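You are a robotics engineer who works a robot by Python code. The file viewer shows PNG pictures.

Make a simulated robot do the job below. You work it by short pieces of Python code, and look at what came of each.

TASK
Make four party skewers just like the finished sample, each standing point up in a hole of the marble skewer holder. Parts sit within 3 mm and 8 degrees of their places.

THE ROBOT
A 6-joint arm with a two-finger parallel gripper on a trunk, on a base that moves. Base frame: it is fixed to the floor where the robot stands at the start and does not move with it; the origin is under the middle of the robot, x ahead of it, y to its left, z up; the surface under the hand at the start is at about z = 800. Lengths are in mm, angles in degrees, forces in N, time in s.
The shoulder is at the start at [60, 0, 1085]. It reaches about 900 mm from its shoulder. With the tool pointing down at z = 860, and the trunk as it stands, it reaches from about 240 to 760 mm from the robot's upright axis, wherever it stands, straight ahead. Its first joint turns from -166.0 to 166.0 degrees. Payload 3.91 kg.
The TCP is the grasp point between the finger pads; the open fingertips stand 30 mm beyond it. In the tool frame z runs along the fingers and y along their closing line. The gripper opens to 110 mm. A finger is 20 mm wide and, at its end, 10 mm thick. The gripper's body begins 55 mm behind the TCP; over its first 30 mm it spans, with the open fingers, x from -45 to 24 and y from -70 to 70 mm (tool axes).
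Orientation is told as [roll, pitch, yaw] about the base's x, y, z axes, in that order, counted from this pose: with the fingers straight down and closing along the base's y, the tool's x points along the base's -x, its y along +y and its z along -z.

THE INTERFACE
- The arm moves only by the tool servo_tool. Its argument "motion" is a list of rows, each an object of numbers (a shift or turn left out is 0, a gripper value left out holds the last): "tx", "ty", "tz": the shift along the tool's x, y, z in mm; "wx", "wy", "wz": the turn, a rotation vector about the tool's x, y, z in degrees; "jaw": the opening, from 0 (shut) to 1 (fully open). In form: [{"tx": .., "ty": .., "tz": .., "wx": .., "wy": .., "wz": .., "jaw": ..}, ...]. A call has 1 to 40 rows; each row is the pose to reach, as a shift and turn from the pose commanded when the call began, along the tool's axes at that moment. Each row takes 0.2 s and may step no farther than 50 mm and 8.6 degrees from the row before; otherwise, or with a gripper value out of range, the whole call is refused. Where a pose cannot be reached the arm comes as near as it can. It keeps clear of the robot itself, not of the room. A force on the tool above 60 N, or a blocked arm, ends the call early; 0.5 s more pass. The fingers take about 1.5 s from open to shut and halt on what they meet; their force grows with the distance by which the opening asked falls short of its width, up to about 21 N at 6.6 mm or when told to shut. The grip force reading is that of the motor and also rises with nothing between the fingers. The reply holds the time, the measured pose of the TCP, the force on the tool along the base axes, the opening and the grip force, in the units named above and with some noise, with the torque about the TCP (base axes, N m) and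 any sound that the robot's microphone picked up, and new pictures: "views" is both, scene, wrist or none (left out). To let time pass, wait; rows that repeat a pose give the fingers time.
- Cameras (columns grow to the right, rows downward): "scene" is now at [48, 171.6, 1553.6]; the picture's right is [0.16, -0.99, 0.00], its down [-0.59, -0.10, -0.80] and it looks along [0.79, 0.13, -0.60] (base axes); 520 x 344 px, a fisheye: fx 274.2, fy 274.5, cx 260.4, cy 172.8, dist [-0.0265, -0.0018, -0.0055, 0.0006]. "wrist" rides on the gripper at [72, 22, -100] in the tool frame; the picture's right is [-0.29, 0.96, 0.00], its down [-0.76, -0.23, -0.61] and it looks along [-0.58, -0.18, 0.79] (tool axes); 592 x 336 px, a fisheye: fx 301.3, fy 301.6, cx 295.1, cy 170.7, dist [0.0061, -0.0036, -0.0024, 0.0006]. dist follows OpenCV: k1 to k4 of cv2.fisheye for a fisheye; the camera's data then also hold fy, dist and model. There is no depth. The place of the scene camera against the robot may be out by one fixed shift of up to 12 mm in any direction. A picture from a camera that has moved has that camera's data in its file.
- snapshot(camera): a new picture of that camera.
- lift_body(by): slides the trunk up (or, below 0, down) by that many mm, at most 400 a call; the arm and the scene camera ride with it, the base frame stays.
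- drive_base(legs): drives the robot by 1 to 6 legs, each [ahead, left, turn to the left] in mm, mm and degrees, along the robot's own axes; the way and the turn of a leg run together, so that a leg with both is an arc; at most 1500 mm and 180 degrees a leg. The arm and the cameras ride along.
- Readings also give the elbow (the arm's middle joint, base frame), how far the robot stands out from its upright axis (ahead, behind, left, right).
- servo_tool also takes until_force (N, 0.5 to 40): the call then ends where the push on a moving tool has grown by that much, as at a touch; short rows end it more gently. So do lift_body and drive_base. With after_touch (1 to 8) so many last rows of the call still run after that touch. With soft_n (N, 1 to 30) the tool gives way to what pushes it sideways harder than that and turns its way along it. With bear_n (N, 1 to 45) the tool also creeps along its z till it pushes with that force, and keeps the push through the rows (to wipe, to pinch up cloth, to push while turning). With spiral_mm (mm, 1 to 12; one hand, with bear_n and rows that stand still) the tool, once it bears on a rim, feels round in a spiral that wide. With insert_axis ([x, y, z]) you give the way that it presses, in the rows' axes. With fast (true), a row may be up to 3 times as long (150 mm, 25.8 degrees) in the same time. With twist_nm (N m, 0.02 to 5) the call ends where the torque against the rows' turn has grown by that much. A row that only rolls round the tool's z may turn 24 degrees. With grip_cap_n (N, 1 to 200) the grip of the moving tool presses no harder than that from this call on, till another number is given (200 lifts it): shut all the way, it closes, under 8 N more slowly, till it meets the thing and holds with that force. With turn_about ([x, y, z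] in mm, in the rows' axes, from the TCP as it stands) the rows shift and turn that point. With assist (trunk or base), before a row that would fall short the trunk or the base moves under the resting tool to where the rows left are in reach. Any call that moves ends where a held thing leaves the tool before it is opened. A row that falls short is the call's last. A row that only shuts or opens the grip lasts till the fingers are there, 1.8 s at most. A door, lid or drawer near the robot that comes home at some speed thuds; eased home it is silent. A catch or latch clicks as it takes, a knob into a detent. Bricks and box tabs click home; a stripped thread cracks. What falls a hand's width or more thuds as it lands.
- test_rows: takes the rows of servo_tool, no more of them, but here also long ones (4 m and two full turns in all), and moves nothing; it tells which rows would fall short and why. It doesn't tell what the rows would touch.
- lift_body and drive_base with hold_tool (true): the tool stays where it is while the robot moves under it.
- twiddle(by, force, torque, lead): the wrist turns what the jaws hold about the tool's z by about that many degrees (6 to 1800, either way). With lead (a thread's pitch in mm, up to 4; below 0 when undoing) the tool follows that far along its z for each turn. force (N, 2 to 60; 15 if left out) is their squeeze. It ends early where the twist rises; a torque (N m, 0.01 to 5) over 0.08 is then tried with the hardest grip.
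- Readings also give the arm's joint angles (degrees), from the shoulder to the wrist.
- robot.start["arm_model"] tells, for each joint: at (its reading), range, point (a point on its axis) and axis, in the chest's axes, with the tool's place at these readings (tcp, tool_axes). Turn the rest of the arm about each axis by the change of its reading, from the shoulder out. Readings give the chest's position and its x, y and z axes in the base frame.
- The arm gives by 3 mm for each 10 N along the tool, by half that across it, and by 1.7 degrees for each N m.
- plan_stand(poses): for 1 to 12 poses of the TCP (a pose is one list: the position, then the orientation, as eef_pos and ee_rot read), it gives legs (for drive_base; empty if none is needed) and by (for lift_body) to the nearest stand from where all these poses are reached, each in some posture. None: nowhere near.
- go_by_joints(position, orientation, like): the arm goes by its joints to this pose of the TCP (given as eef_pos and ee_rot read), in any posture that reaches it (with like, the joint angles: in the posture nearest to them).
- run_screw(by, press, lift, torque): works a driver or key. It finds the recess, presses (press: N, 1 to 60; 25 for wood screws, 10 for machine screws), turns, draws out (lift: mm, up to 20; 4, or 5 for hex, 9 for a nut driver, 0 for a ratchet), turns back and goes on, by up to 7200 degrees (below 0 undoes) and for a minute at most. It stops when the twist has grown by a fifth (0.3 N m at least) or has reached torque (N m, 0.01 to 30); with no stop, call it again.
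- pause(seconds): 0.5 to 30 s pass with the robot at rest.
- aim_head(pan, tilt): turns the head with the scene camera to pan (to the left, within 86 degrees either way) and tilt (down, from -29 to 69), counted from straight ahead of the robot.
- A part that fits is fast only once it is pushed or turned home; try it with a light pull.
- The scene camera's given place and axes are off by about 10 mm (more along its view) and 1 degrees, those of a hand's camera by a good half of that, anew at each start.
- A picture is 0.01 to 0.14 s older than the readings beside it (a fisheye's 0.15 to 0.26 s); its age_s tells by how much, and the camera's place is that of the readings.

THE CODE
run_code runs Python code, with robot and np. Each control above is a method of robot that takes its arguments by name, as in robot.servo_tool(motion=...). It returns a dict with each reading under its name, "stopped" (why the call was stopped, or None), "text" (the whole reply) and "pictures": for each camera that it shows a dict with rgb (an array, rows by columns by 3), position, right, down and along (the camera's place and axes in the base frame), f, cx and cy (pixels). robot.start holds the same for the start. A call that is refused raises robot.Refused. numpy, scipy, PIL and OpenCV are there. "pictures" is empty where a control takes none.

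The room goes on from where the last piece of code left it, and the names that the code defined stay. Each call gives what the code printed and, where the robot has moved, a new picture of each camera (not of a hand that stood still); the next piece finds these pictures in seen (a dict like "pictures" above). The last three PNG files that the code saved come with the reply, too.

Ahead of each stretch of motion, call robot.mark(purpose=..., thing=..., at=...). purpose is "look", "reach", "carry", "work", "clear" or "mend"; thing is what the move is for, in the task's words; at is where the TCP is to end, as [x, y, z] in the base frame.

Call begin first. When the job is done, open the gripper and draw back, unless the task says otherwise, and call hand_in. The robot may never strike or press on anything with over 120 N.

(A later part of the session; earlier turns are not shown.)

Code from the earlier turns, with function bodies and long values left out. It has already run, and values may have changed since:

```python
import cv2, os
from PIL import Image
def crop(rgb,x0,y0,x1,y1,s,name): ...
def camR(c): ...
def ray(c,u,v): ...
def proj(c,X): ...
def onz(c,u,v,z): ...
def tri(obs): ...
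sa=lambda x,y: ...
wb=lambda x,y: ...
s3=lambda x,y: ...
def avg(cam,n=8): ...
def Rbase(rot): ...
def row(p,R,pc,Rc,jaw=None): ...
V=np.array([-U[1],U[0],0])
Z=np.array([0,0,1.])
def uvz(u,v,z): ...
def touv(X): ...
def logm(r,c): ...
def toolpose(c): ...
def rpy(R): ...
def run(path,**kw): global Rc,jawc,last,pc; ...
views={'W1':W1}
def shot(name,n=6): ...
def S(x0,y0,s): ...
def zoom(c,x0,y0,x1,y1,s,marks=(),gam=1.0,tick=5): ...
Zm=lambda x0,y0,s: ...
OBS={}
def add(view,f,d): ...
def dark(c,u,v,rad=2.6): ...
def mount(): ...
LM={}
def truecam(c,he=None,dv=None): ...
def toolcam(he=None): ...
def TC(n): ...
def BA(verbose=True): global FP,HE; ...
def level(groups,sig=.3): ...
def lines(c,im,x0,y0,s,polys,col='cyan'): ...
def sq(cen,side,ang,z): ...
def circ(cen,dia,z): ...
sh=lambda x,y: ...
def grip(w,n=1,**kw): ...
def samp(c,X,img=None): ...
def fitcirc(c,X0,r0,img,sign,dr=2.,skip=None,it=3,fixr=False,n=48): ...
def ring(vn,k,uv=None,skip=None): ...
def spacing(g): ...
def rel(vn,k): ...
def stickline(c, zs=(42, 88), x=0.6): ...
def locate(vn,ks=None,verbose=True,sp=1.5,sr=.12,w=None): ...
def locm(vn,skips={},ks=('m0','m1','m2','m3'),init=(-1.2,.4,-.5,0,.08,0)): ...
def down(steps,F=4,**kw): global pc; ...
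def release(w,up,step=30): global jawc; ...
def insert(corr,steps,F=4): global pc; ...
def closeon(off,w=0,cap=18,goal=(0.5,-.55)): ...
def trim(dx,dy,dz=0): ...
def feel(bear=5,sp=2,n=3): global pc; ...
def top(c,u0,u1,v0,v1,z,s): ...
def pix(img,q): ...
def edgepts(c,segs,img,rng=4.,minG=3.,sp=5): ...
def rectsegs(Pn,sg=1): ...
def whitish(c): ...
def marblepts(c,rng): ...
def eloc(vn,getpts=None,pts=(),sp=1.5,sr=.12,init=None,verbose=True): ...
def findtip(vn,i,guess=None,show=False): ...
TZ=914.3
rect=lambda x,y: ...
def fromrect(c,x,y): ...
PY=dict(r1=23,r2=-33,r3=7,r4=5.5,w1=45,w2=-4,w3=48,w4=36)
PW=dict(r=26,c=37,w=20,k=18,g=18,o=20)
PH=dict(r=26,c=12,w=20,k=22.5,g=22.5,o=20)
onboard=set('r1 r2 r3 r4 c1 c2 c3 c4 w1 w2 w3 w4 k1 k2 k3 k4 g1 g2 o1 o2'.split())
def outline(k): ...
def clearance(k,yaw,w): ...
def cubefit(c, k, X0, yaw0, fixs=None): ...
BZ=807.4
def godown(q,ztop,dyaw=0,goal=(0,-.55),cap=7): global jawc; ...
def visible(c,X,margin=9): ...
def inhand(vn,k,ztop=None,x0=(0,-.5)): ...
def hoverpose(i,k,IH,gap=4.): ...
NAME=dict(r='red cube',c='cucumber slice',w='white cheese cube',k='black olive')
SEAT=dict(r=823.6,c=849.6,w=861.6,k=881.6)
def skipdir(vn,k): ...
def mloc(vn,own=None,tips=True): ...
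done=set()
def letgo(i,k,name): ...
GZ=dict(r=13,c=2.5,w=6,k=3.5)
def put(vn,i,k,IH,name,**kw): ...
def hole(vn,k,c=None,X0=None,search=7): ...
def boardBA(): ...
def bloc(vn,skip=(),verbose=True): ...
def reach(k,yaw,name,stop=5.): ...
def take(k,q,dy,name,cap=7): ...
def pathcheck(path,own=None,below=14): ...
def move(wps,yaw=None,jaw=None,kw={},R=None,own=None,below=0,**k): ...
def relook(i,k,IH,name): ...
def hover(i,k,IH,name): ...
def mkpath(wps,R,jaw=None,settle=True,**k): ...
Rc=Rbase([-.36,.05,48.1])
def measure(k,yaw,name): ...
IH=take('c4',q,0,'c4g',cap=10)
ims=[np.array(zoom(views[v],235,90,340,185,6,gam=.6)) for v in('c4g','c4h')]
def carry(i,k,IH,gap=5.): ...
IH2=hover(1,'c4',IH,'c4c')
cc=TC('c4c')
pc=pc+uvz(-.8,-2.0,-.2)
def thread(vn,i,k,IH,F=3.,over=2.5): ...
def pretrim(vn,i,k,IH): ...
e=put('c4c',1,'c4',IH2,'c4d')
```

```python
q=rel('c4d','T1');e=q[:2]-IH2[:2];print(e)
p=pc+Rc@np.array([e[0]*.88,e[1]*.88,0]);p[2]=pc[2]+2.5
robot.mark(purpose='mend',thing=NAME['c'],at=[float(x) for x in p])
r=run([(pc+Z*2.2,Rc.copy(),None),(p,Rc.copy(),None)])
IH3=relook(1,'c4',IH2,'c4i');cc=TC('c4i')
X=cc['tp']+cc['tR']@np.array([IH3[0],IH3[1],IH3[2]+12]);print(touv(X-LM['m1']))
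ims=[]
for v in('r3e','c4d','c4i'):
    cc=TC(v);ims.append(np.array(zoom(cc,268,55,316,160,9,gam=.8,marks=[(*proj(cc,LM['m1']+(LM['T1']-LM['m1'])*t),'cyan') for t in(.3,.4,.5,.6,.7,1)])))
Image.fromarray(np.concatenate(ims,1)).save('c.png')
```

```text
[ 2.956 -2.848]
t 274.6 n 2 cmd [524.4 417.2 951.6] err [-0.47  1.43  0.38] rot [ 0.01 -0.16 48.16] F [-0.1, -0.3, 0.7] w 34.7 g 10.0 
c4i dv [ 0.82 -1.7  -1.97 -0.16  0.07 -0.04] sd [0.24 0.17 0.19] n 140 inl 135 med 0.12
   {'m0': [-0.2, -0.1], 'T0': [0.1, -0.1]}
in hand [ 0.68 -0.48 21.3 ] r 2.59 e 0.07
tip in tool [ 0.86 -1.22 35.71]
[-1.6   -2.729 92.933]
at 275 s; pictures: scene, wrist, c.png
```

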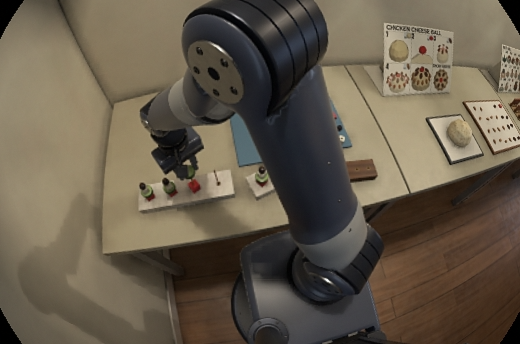

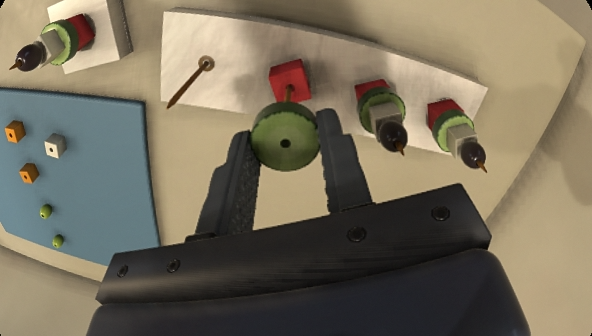

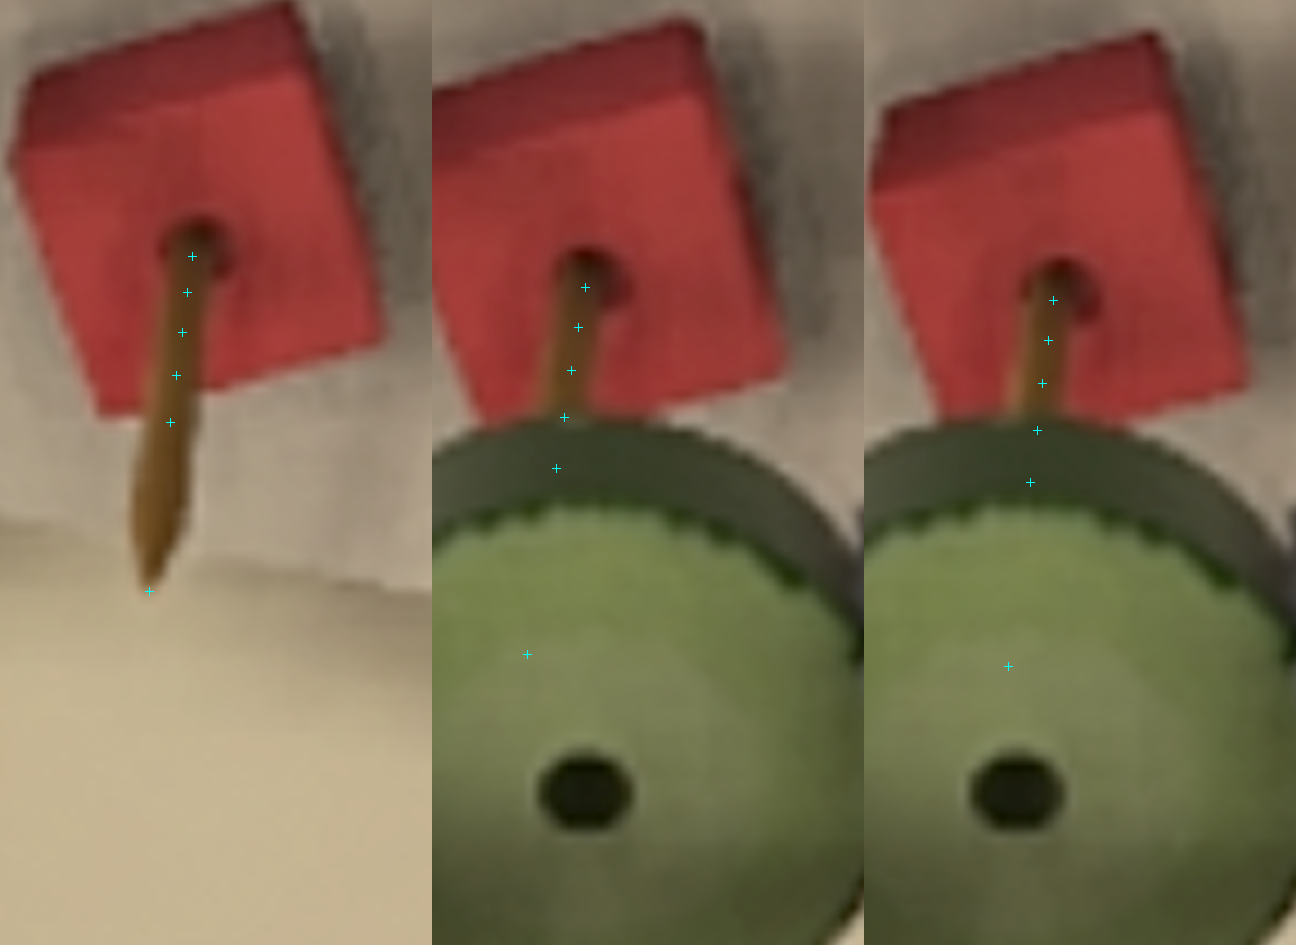

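```python
robot.mark(purpose='carry',thing=NAME['c'],at=[float(x) for x in pc-Z*67])
e=put('c4i',1,'c4',IH3,'c4d')
if abs(e)<3.2:
    letgo(1,'c4','c4e')
    PY['w2']=cubefit(TC('w3a'),'w2',LM['w2'],-4)[1];print(PY['w2'])
    GZ['w']=7
    q,dy=reach('w2',PY['w2'],'w2a')
```

```text
gap 1.5 (by command 2.8) corr [-0.21 -0.43] total 67.1
STOPPED stopped in row 23: the force on the tool changed by as much as was asked; the commanded pose now lies on the row's line, as far along as the tool got
t 280.3 n 23 cmd [526.2 419.2 883.5] err [0. 0. 0.] rot [-0.02  0.05 48.15] F [0.2, 1.0, 0.2] w 34.7 g 10.1 
went 67.7 of 67.1
c4d dv [ 0.42  0.26 -0.07 -0.16  0.16 -0.06] sd [0.15 0.11 0.12] n 127 inl 126 med 0.1
   {'m0': [-0.6, -0.3], 'T0': [0.1, -1.3]}
piece foot off axis [ 0.7 -0.3] z over seat 0.6
t 282.3 n 6 cmd [526.  420.5 958. ] err [-1.12 -1.06 -0.83] rot [-0.1   0.06 48.26] F [0.2, 0.2, 0.3] w 47.5 g 0.0 
c4e dv [ 0.66 -0.94 -0.21 -0.06  0.02 -0.17] sd [0.33 0.23 0.2 ] n 148 inl 146 med 0.1
   {'m0': [-0.3, -0.2], 'T0': [0.1, -0.4]}
tip 1 [525.36 416.75 914.3 ] lean [-0.1 -2. ] sc 0.023
-6.303258502858213
finger clearance (np.float64(33.3), 'o1')
path clearance (11.8, 'T0')
t 285.1 n 13 cmd [641.8 163.1 849.4] err [ 0.96  0.33 -0.89] rot [ 0.15 -0.21 13.46] F [0.3, 0.4, 0.1] w 37.6 g 0.1 
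w2a [-0.69 -0.32  0.54 -0.06 -0.01  0.05] ['c1', 'o1', 'w1', 'w2'] [0.13 0.05 0.09 0.03]
hole [ 0.02 -0.01  0.  ] 3.15 0.08
cube [-0.23  0.13  0.  ] -6.0 19.91 34
in tool [-0.5  -1.55 21.9 ] dyaw -0.0
at 285 s; pictures: scene, wrist, c.png, a.png, b.png
```

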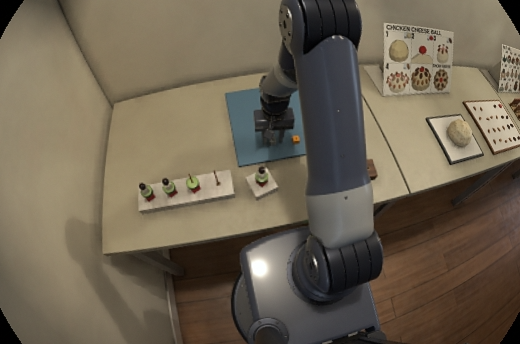

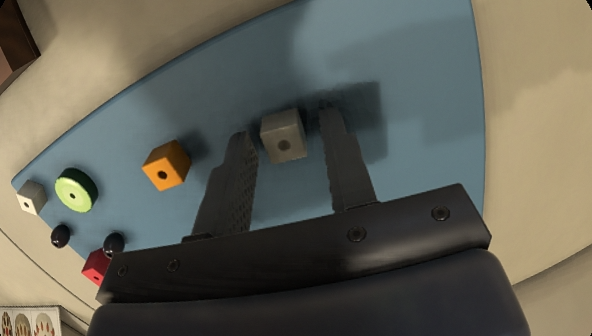

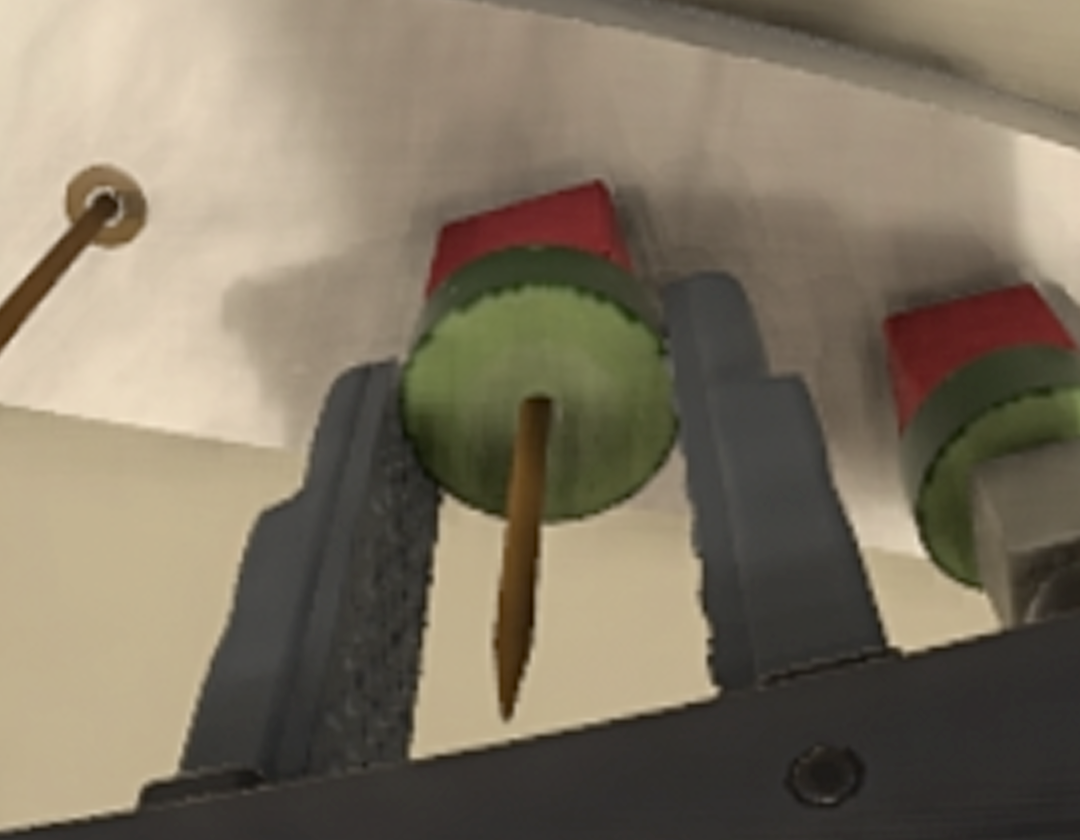

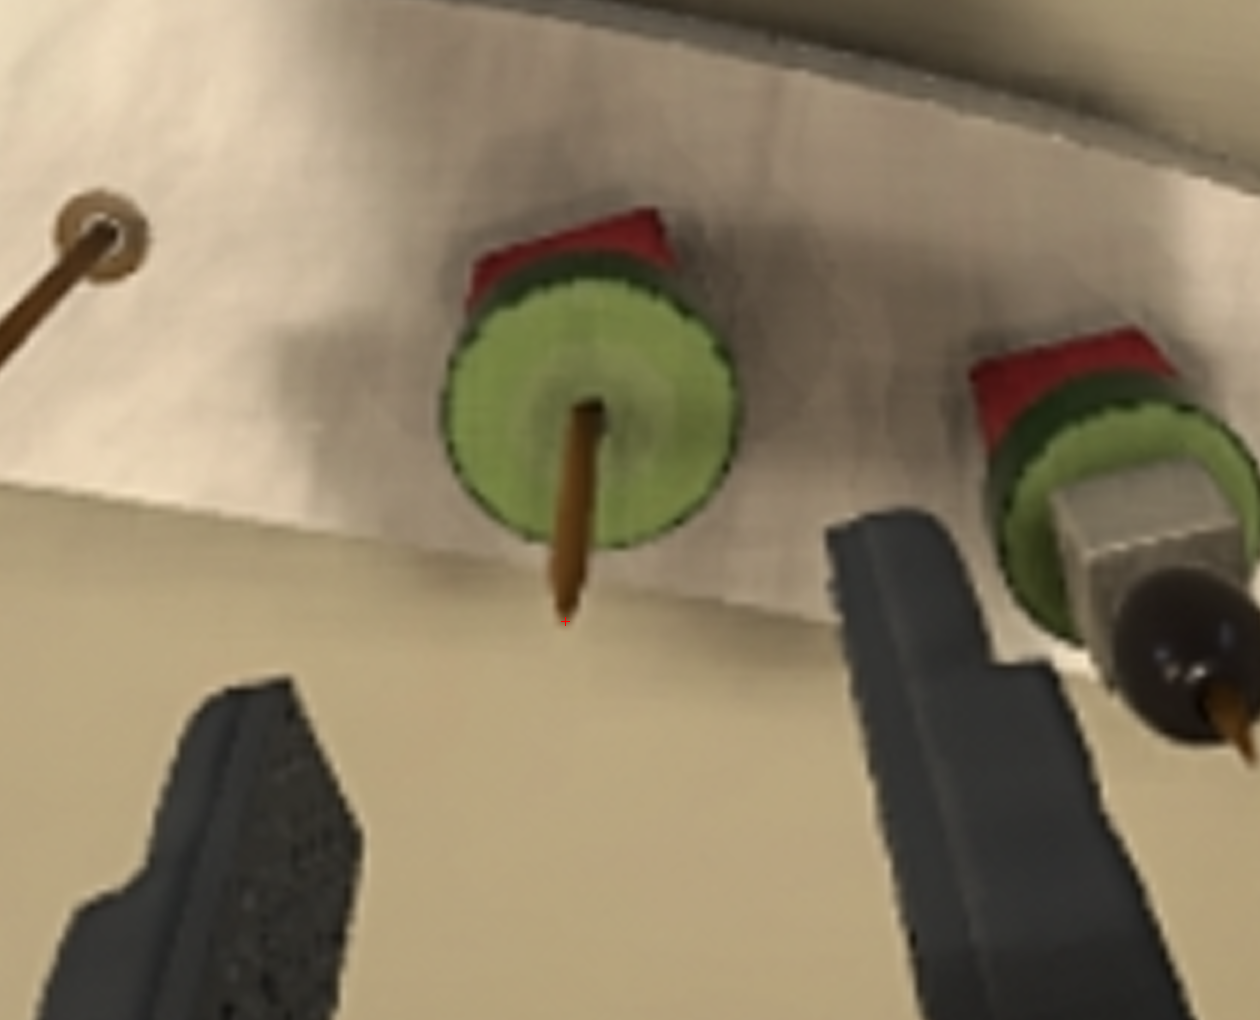

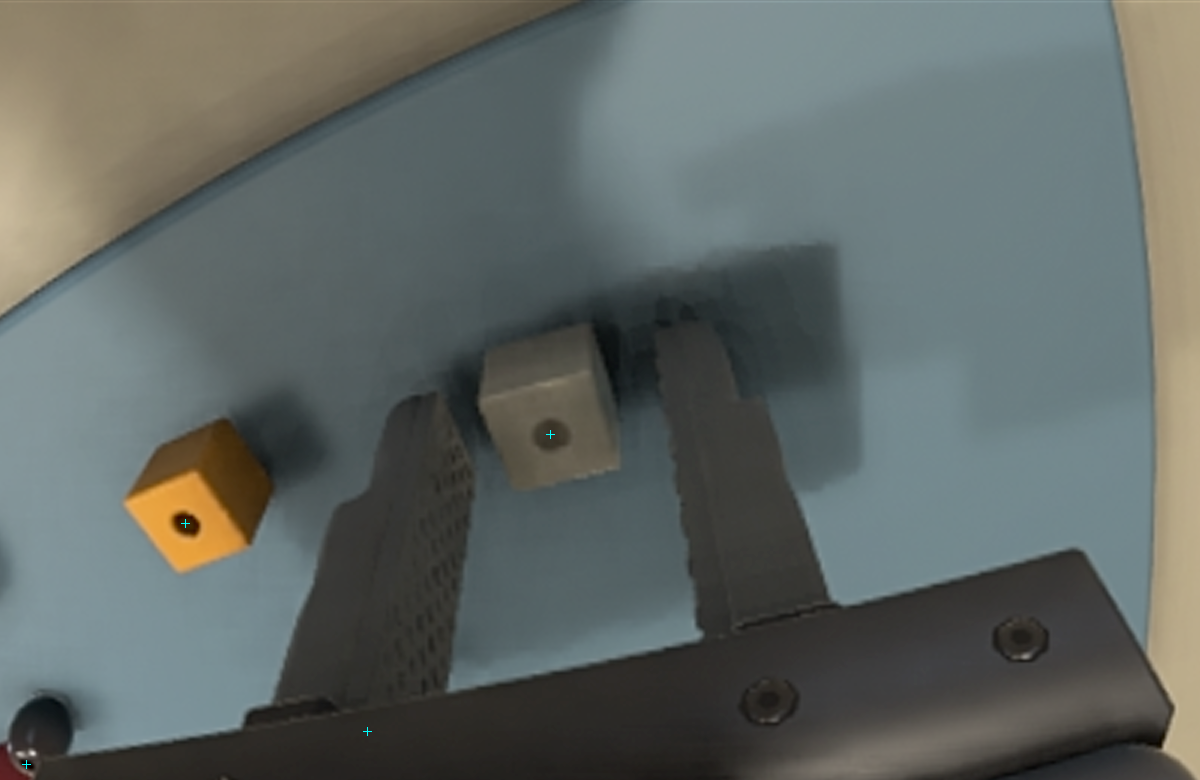

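```python
IH=take('w2',q,dy,'w2b',cap=8)
if 17<last['gripper_width']<22: IH2=hover(1,'w2',IH,'w2c')
```

```text
t 287.8 n 3 cmd [642.2 162.  844.5] err [-0.57 -0.67 -0.12] rot [-0.03 -0.06 13.42] F [0.6, -1.2, 1.9] w 19.6 g 7.5 
w2b [ 0.55  0.21 -0.8   0.01 -0.    0.03] ['c1', 'o1', 'w1'] [0.16 0.06 0.07]
in hand [ 0.08 -0.78 16.43] r 3.61 e 0.19
path clearance (10.9, 'T0')
t 291.2 n 14 cmd [525.1 417.5 956.6] err [-0.16 -0.09 -0.02] rot [-0.06 -0.31 48.29] F [-0.6, 0.6, -0.6] w 19.6 g 7.7 
w2c dv [-0.34 -0.99 -1.14 -0.02  0.11 -0.09] sd [0.24 0.17 0.18] n 147 inl 143 med 0.11
   {'m0': [-0.3, -0.2], 'T0': [0.0, -0.1]}
in hand [ 0.45 -0.39 16.43] r 2.83 e 0.09
tip in tool [-0.91 -0.37 41.18]
at 291 s; pictures: scene, wrist, b.png, a.png
```

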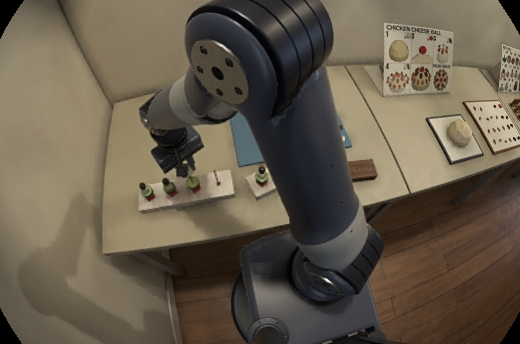

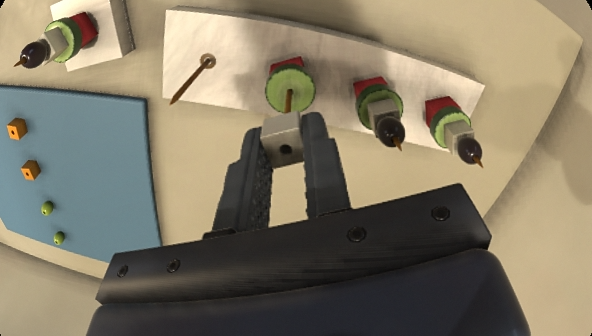

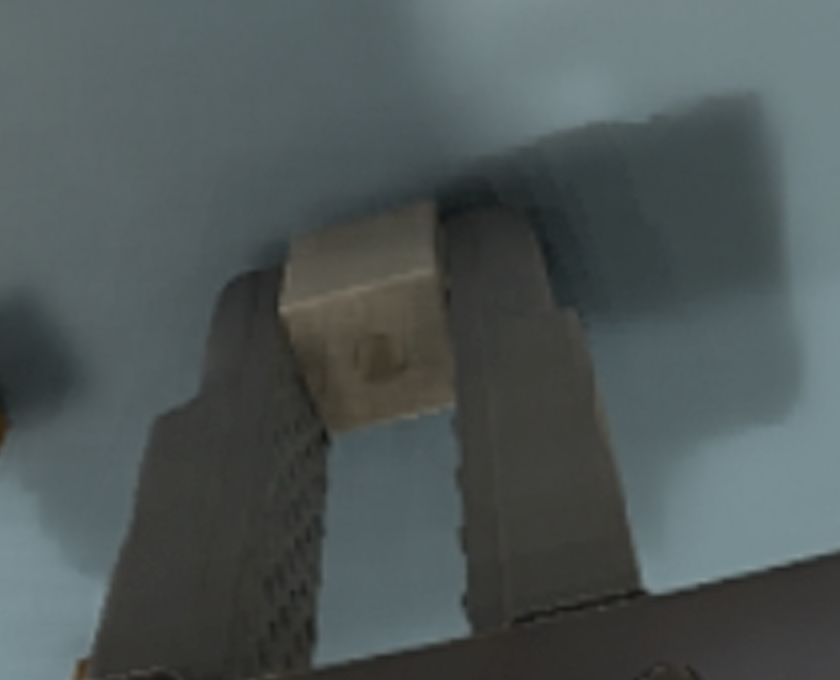

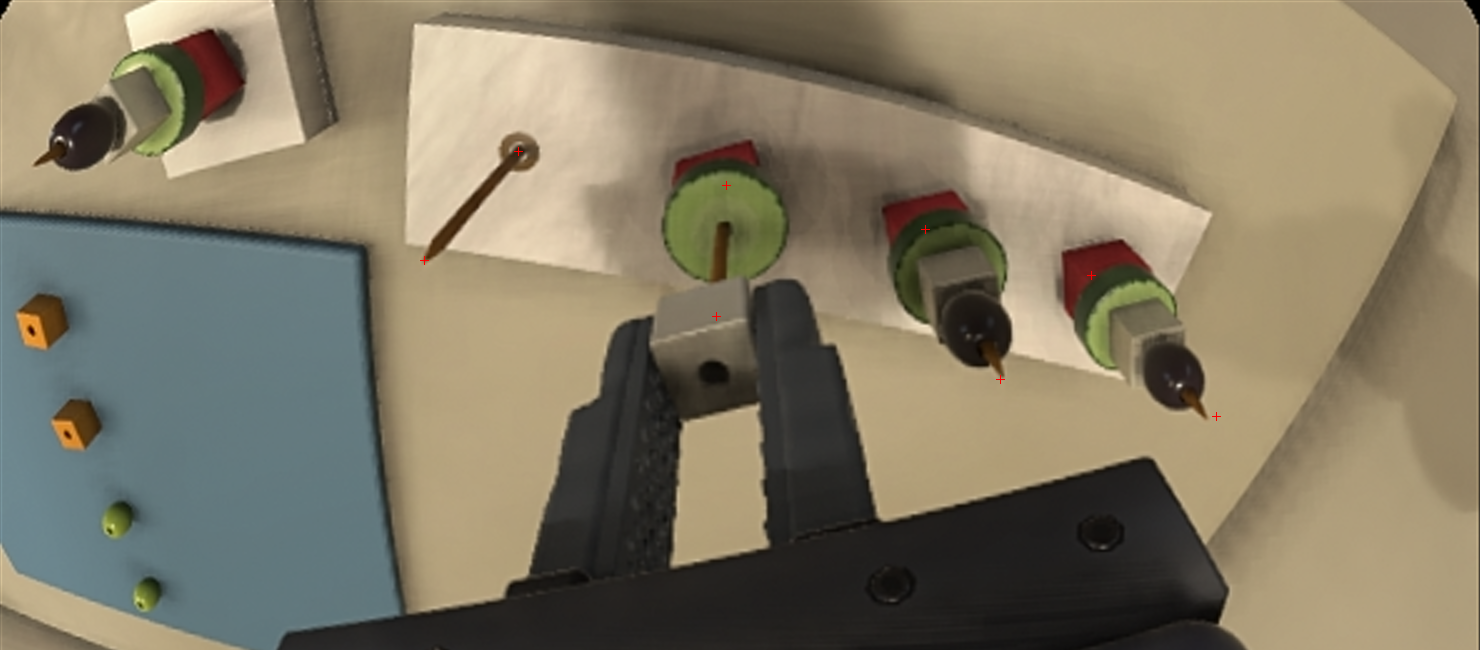

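```python
e=put('w2c',1,'w2',IH2,'w2d')
if abs(e)<3.2:
    letgo(1,'w2','w2e')
    GZ['k']=5.5
    q,dy=reach('k1',8,'k1a')
```

```text
gap 3.8 (by command 4.7) corr [-1.57  0.37] total 57.4
STOPPED stopped in row 21: the force on the tool changed by as much as was asked; the commanded pose now lies on the row's line, as far along as the tool got
t 296.1 n 21 cmd [526.2 421.4 896.2] err [0. 0. 0.] rot [-0.03 -0.24 48.18] F [1.1, -0.3, -1.2] w 19.6 g 7.9 
went 59.0 of 57.4
w2d dv [ 0.53 -1.47  1.68 -0.1   0.16 -0.01] sd [0.19 0.12 0.13] n 137 inl 136 med 0.1
   {'m0': [-0.3, -0.3], 'T0': [0.0, -2.0]}
piece foot off axis [0.6 0.5] z over seat -0.1
t 297.6 n 5 cmd [526.3 420.8 958. ] err [-1.24  1.86  1.97] rot [-0.09 -0.34 48.22] F [1.1, 0.4, -0.1] w 31.6 g 0.0 
w2e dv [ 0.67 -1.36 -0.54 -0.09  0.12 -0.01] sd [0.23 0.17 0.18] n 146 inl 143 med 0.12
   {'m0': [-0.2, -0.1], 'T0': [0.0, -0.1]}
tip 1 [525.76 419.34 914.3 ] lean [0.3 0.5] sc 0.019
finger clearance (np.float64(20.7), 'w1')
path clearance (7.9, 'T0')
Traceback (most recent call last):
  File "code85", line 6, in <module>
    q,dy=reach('k1',8,'k1a')
         ~~~~~^^^^^^^^^^^^^^
  File "code64", line 25, in reach
    r=move([first,over,tgt],yaw=yaw,jaw=PW[k[0]]+17,rad=30,step=44,jspan=(0,.6),rspan=(0,.7))
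  File "code70", line 19, in move
    if cl[0]<8:raise RuntimeError('path too near')
               ^^^^^^^^^^^^^^^^^^^^^^^^^^^^^^^^^^^
RuntimeError: path too near
at 298 s; pictures: scene, wrist, c.png, a.png
```

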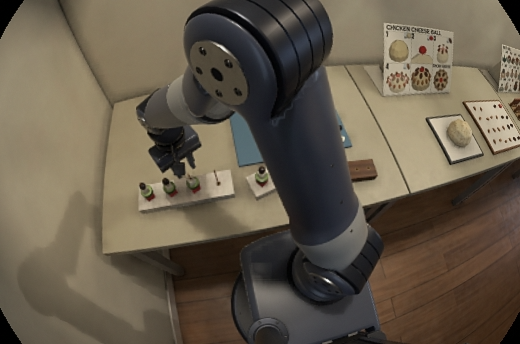

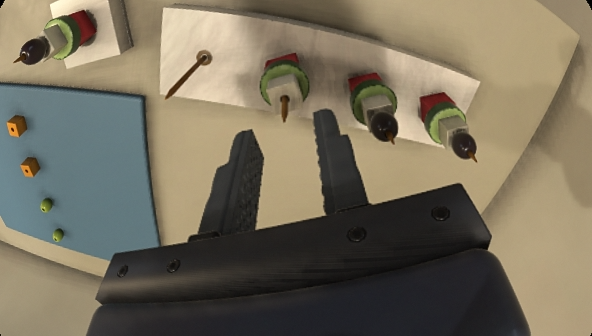

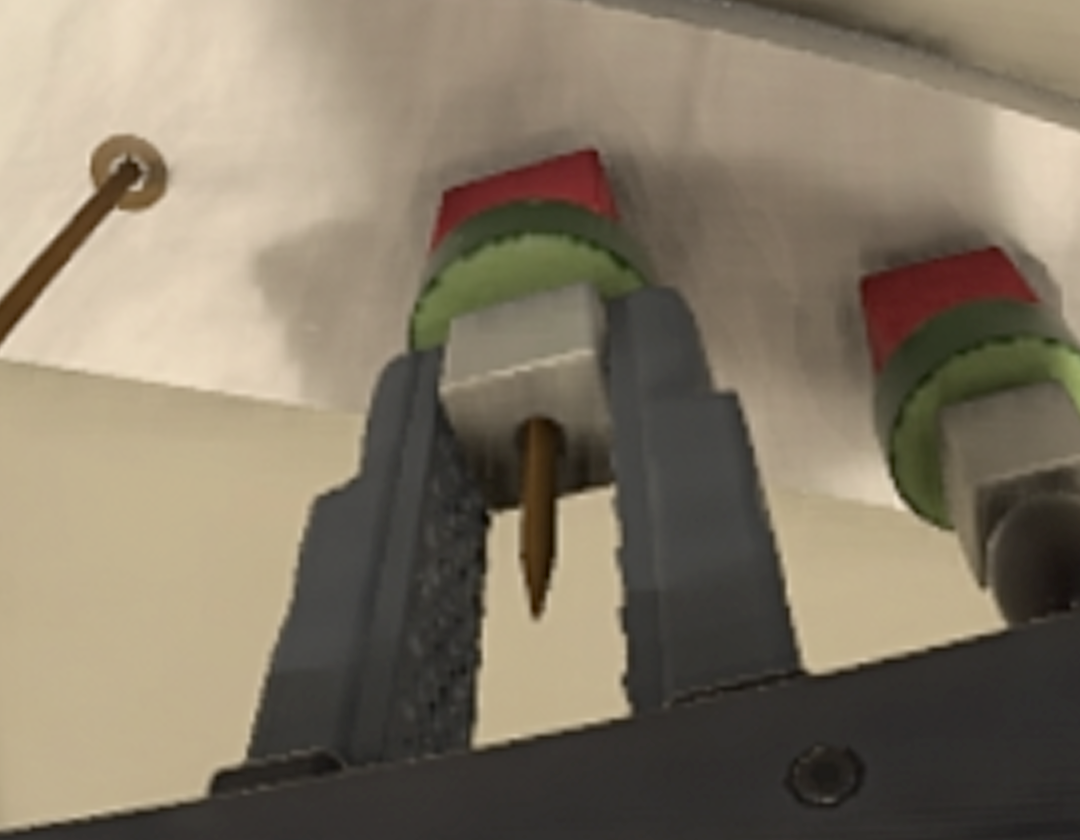

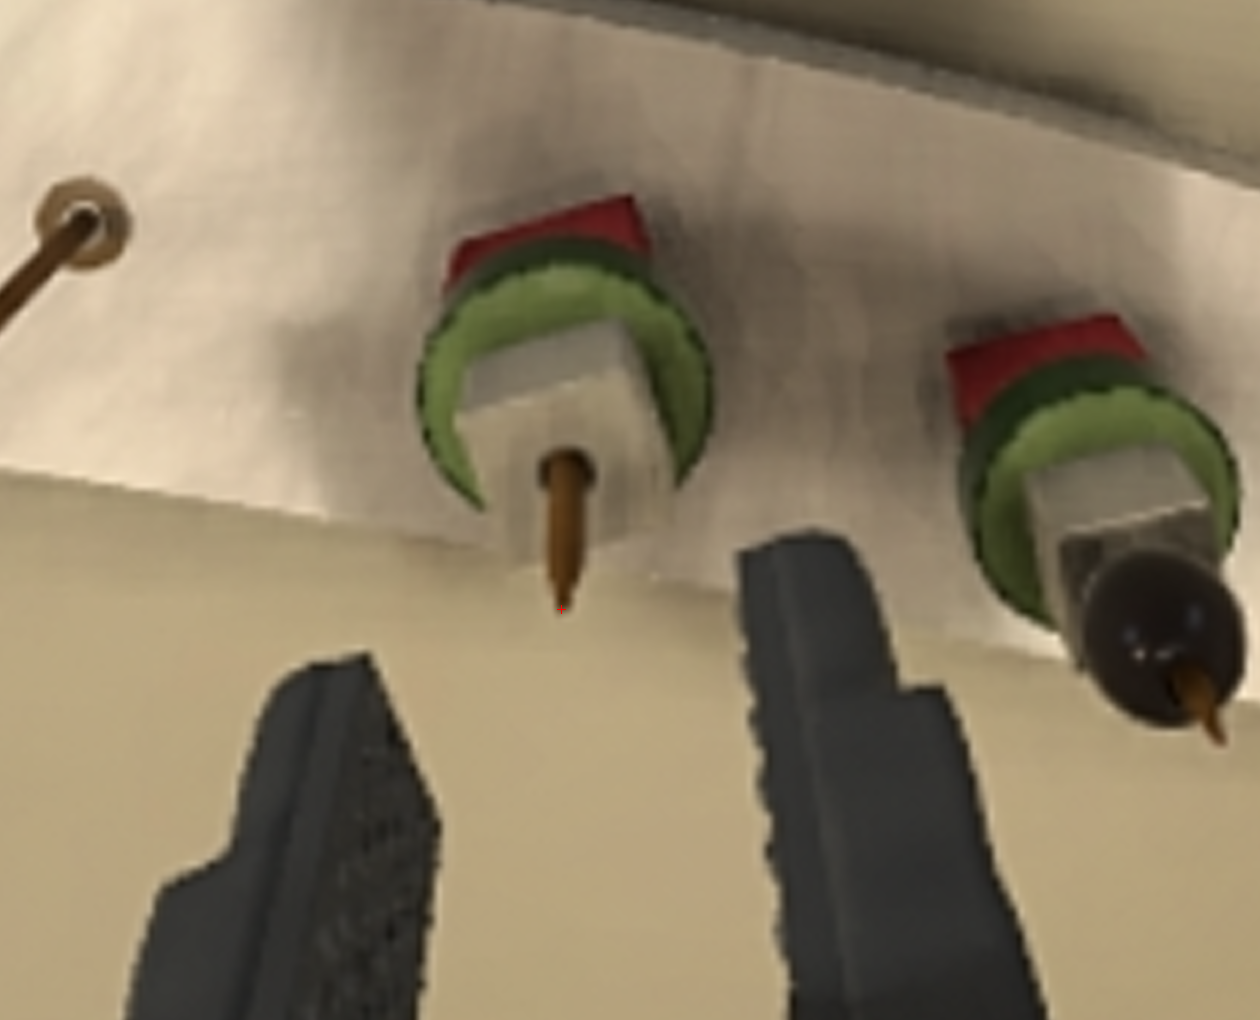

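```python
def reach(k,yaw,name,stop=5.,extra=17):
    g=touv(LM[k]);z=BZ+30+GZ[k[0]];tgt=uvz(g[0]-.3,g[1]+.6,z+stop)
    robot.mark(purpose='reach',thing=NAME[k[0]],at=[float(x) for x in uvz(g[0],g[1],z)])
    over=np.r_[tgt[:2],z+70];first=pc+uvz(55,-85,14)
    print('finger clearance',clearance(k,yaw,PW[k[0]]+extra))
    r=move([first,over,tgt],yaw=yaw,jaw=PW[k[0]]+extra,rad=30,step=44,jspan=(0,.6),rspan=(0,.7),below=3.5)
    q,dy=measure(k,yaw,name);os.replace('a.png','b.png');return q,dy
def carry(i,k,IH,gap=5.):
    hv,R=hoverpose(i,k,IH,gap)
    robot.mark(purpose='carry',thing=NAME[k[0]],at=[float(x) for x in hv-Z*(gap+915.2-SEAT[k[0]])])
    up=np.r_[pc[:2],900.];over=hv+Z*21;pre=over+uvz(55,-75,0)
    r=move([up,pre,over,hv],R=R,rad=24,step=30 if k[0]=='c' else 40,rspan=(.1,.8),own=i,below=max(IH[2]+PH[k[0]]-30,3.5))
    if r['stopped']:raise RuntimeError(r['stopped'])
    onboard.discard(k);return r
q,dy=reach('k1',8,'k1a')
```

```text
finger clearance (np.float64(20.7), 'w1')
path clearance (9.0, 'T1')
t 302.3 n 20 cmd [651.8 -69.6 847.9] err [0.7  0.37 0.05] rot [ 0.02 -0.13 27.58] F [-0.1, -0.3, 0.0] w 36.2 g 0.1 
k1a [ 0.12 -0.48 -1.44 -0.07 -0.08  0.08] ['c1', 'k1', 'k2', 'o1', 'w1'] [0.19 0.43 0.34 0.19 0.46]
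hole [-0.19 -0.12  0.  ] 2.58 0.07
in tool [ 0.67 -0.49 17.56] dyaw 0
at 302 s; pictures: scene, wrist, b.png
```

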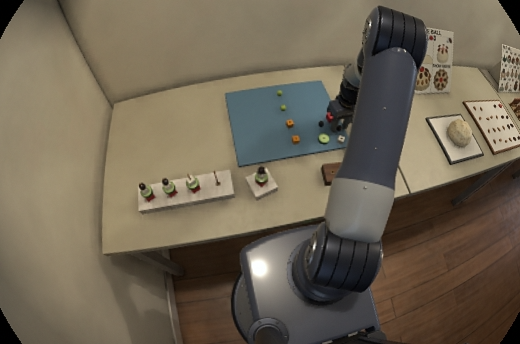

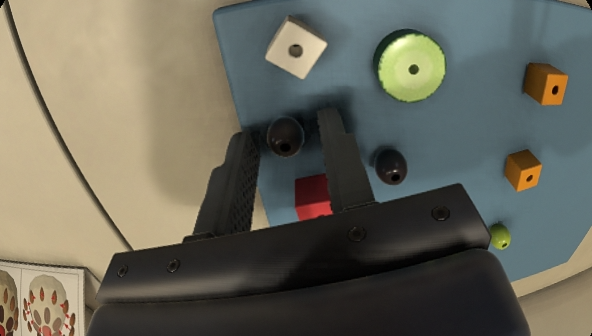

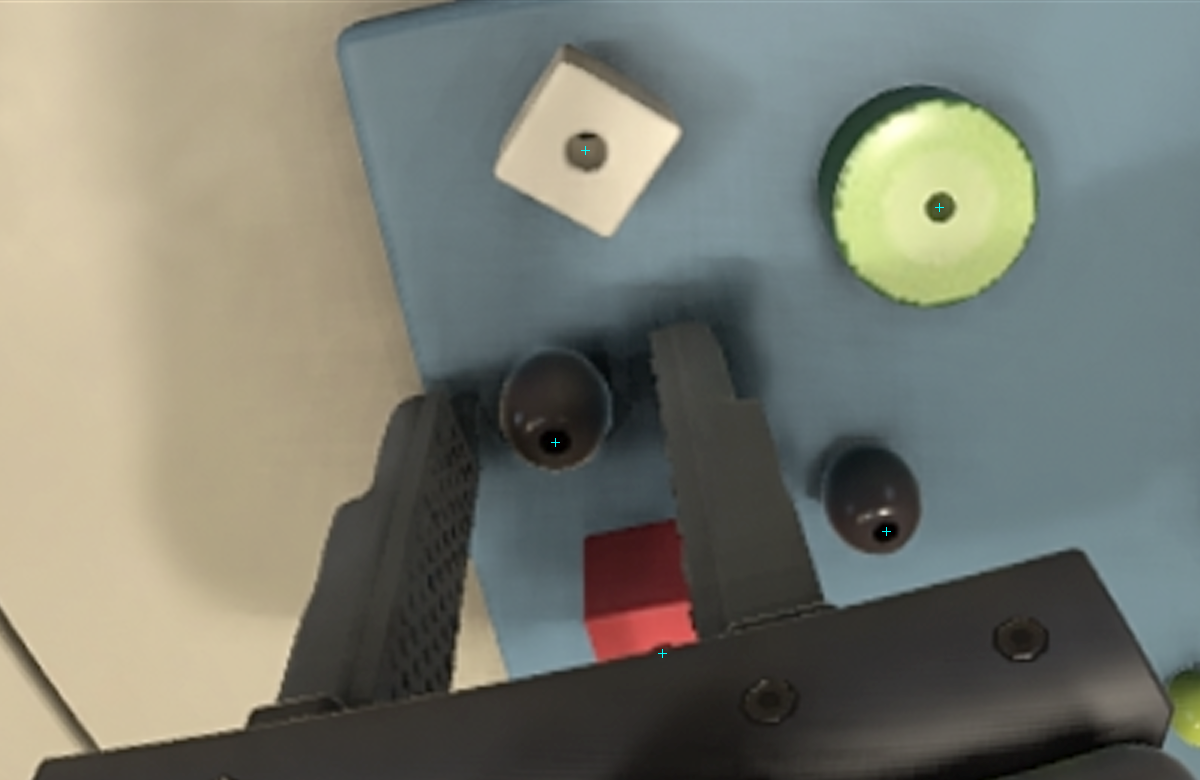

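```python
cc=TC('k1a')
for k in('k2','w1','c1'):LM[k]=onz(cc,*OBS[('k1a',k)],LM[k][2])
PY['w1']=cubefit(cc,'w1',LM['w1'],45)[1];PY['r4']=cubefit(TC('c4f'),'r4',LM['r4'],5.5)[1] if False else PY['r4'];print(PY['w1'])
IH=take('k1',q,0,'k1b',cap=7)
if 15<last['gripper_width']<21: IH2=hover(1,'k1',IH,'k1c')
zoom(views['k1c'],250,80,320,180,7,gam=.6).save('c.png')
```

```text
50.26629796085258
t 304.3 n 3 cmd [651.1 -69.6 844.3] err [ 0.35  1.41 -0.54] rot [ 0.09 -0.11 27.6 ] F [-0.1, 0.4, 0.5] w 18.5 g 6.2 
k1b [ 0.45 -0.15  0.1  -0.06 -0.11  0.07] ['c1', 'k2', 'o1', 'w1'] [0.24 0.36 0.14 0.04]
in hand [ 0.42 -0.4  14.95] r 2.67 e 0.08
path clearance (18.1, 'T2')
t 309.6 n 22 cmd [525.9 419.9 956.6] err [-0.54  0.13  1.18] rot [ 0.09 -0.29 48.14] F [-0.2, -0.3, 0.8] w 18.4 g 6.0 
k1c dv [ 0.42 -1.05 -1.   -0.05  0.04  0.04] sd [0.25 0.18 0.18] n 150 inl 147 med 0.13
   {'m0': [-0.1, -0.1], 'T0': [-0.0, -0.2]}
in hand [ 0.35 -0.46 14.95] r 2.69 e 0.09
tip in tool [-0.33  0.17 42.53]
at 310 s; pictures: scene, wrist, b.png, a.png, c.png
```

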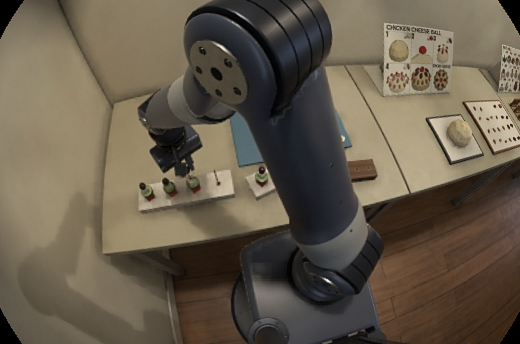

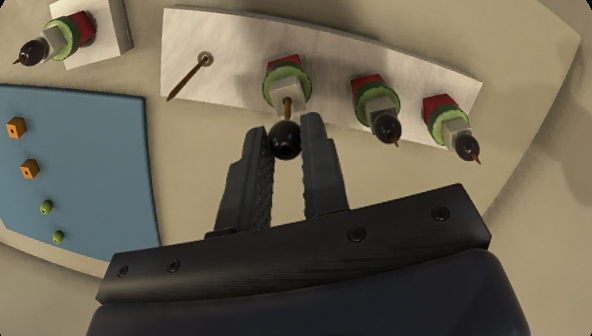

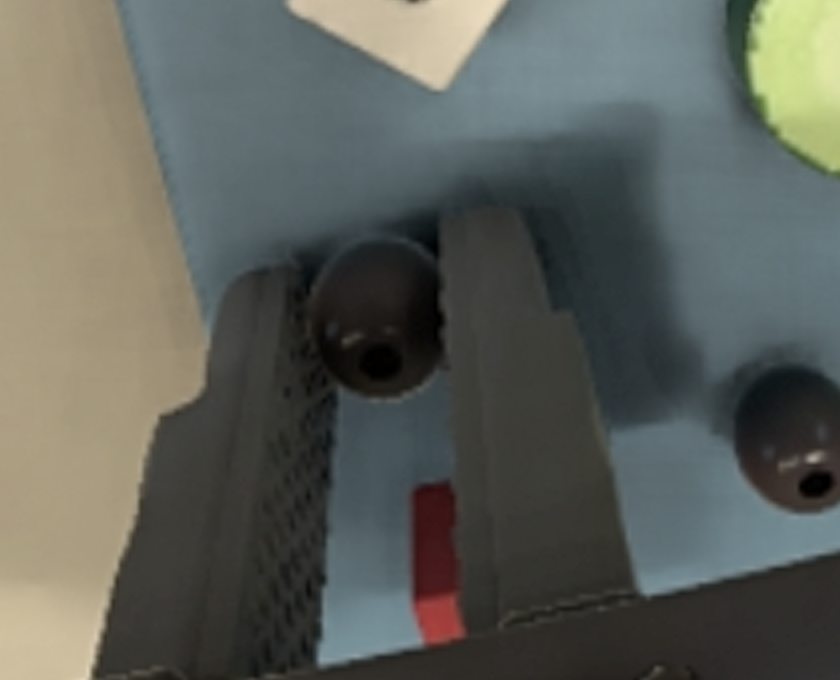

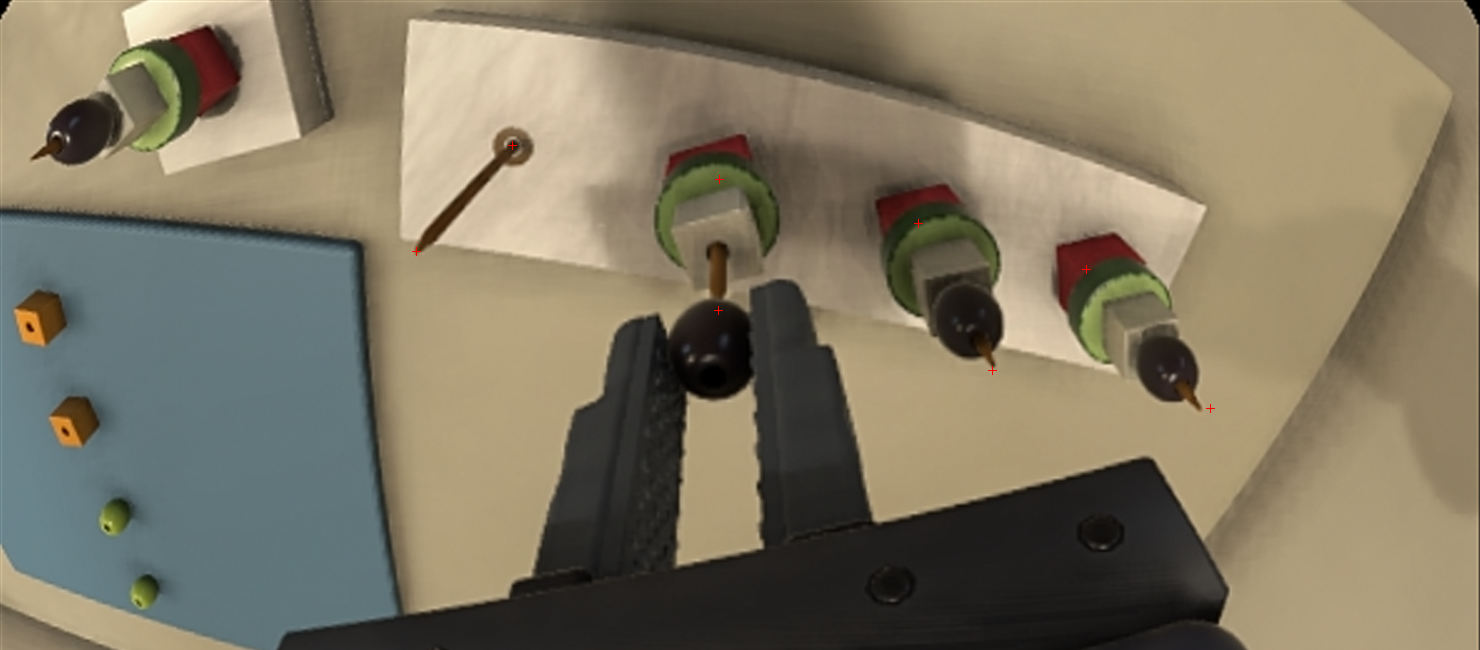

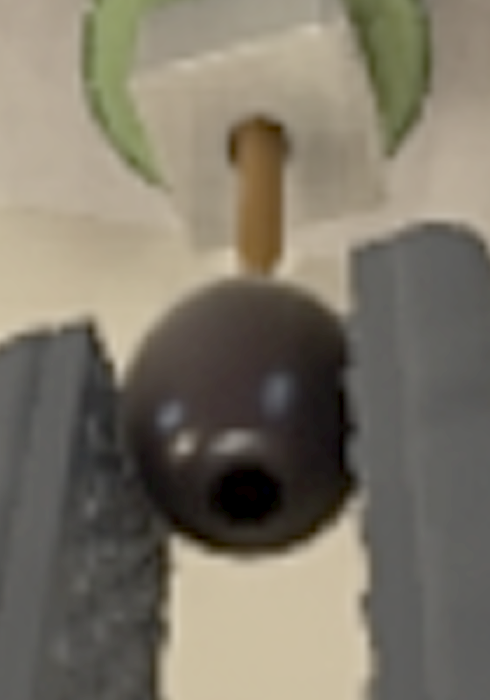

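```python
e=put('k1c',1,'k1',IH2,'k1d')
if abs(e)<3.2:
    letgo(1,'k1','k1e');done.add(1)
    q,dy=reach('r4',5.5,'r4a',stop=15,extra=12)
```

```text
gap 5.2 (by command 4.7) corr [-0.57  0.56] total 38.8
STOPPED stopped in row 17: the force on the tool changed by as much as was asked; the commanded pose now lies on the row's line, as far along as the tool got
t 313.6 n 17 cmd [525.8 422.9 917.8] err [0. 0. 0.] rot [ 0.06 -0.26 48.24] F [-0.3, 0.1, 1.2] w 18.4 g 6.8 
went 38.2 of 38.8
k1d dv [ 1.5  -2.83  0.53 -0.1   0.02 -0.12] sd [0.23 0.15 0.16] n 137 inl 137 med 0.13
   {'m0': [-0.5, -0.1], 'T0': [0.1, -0.3]}
piece foot off axis [0.8 0.5] z over seat 0.3
t 315.0 n 5 cmd [525.9 420.8 958. ] err [ 0.79 -0.74  0.  ] rot [-0.05 -0.23 48.25] F [0.0, -0.2, 0.7] w 31.4 g 0.0 
k1e dv [-0.75 -0.85 -0.73 -0.05  0.05 -0.09] sd [0.31 0.21 0.19] n 148 inl 145 med 0.11
   {'m0': [-0.3, -0.2], 'T0': [0.1, -0.2]}
tip 1 [527.26 419.72 914.3 ] lean [1.8 0.9] sc 0.053
finger clearance (np.float64(7.7), 'k2')
path clearance (9.0, 'T1')
t 319.5 n 19 cmd [699.4 -56.6 865.4] err [ 1.19  1.93 -1.19] rot [ 0.36 -0.12 25.27] F [-0.6, 0.2, 0.2] w 37.7 g 0.1 
r4a [ 0.85 -1.46 -0.96 -0.04 -0.   -0.04] ['k2', 'o2', 'r4'] [0.21 0.09 0.17]
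hole [0.06 0.07 0.  ] 3.14 0.06
cube [-0.36  0.15  0.  ] 5.7 25.38 35
in tool [ 1.27 -0.85 29.94] dyaw 0.0
at 320 s; pictures: scene, wrist, c.png, b.png
```

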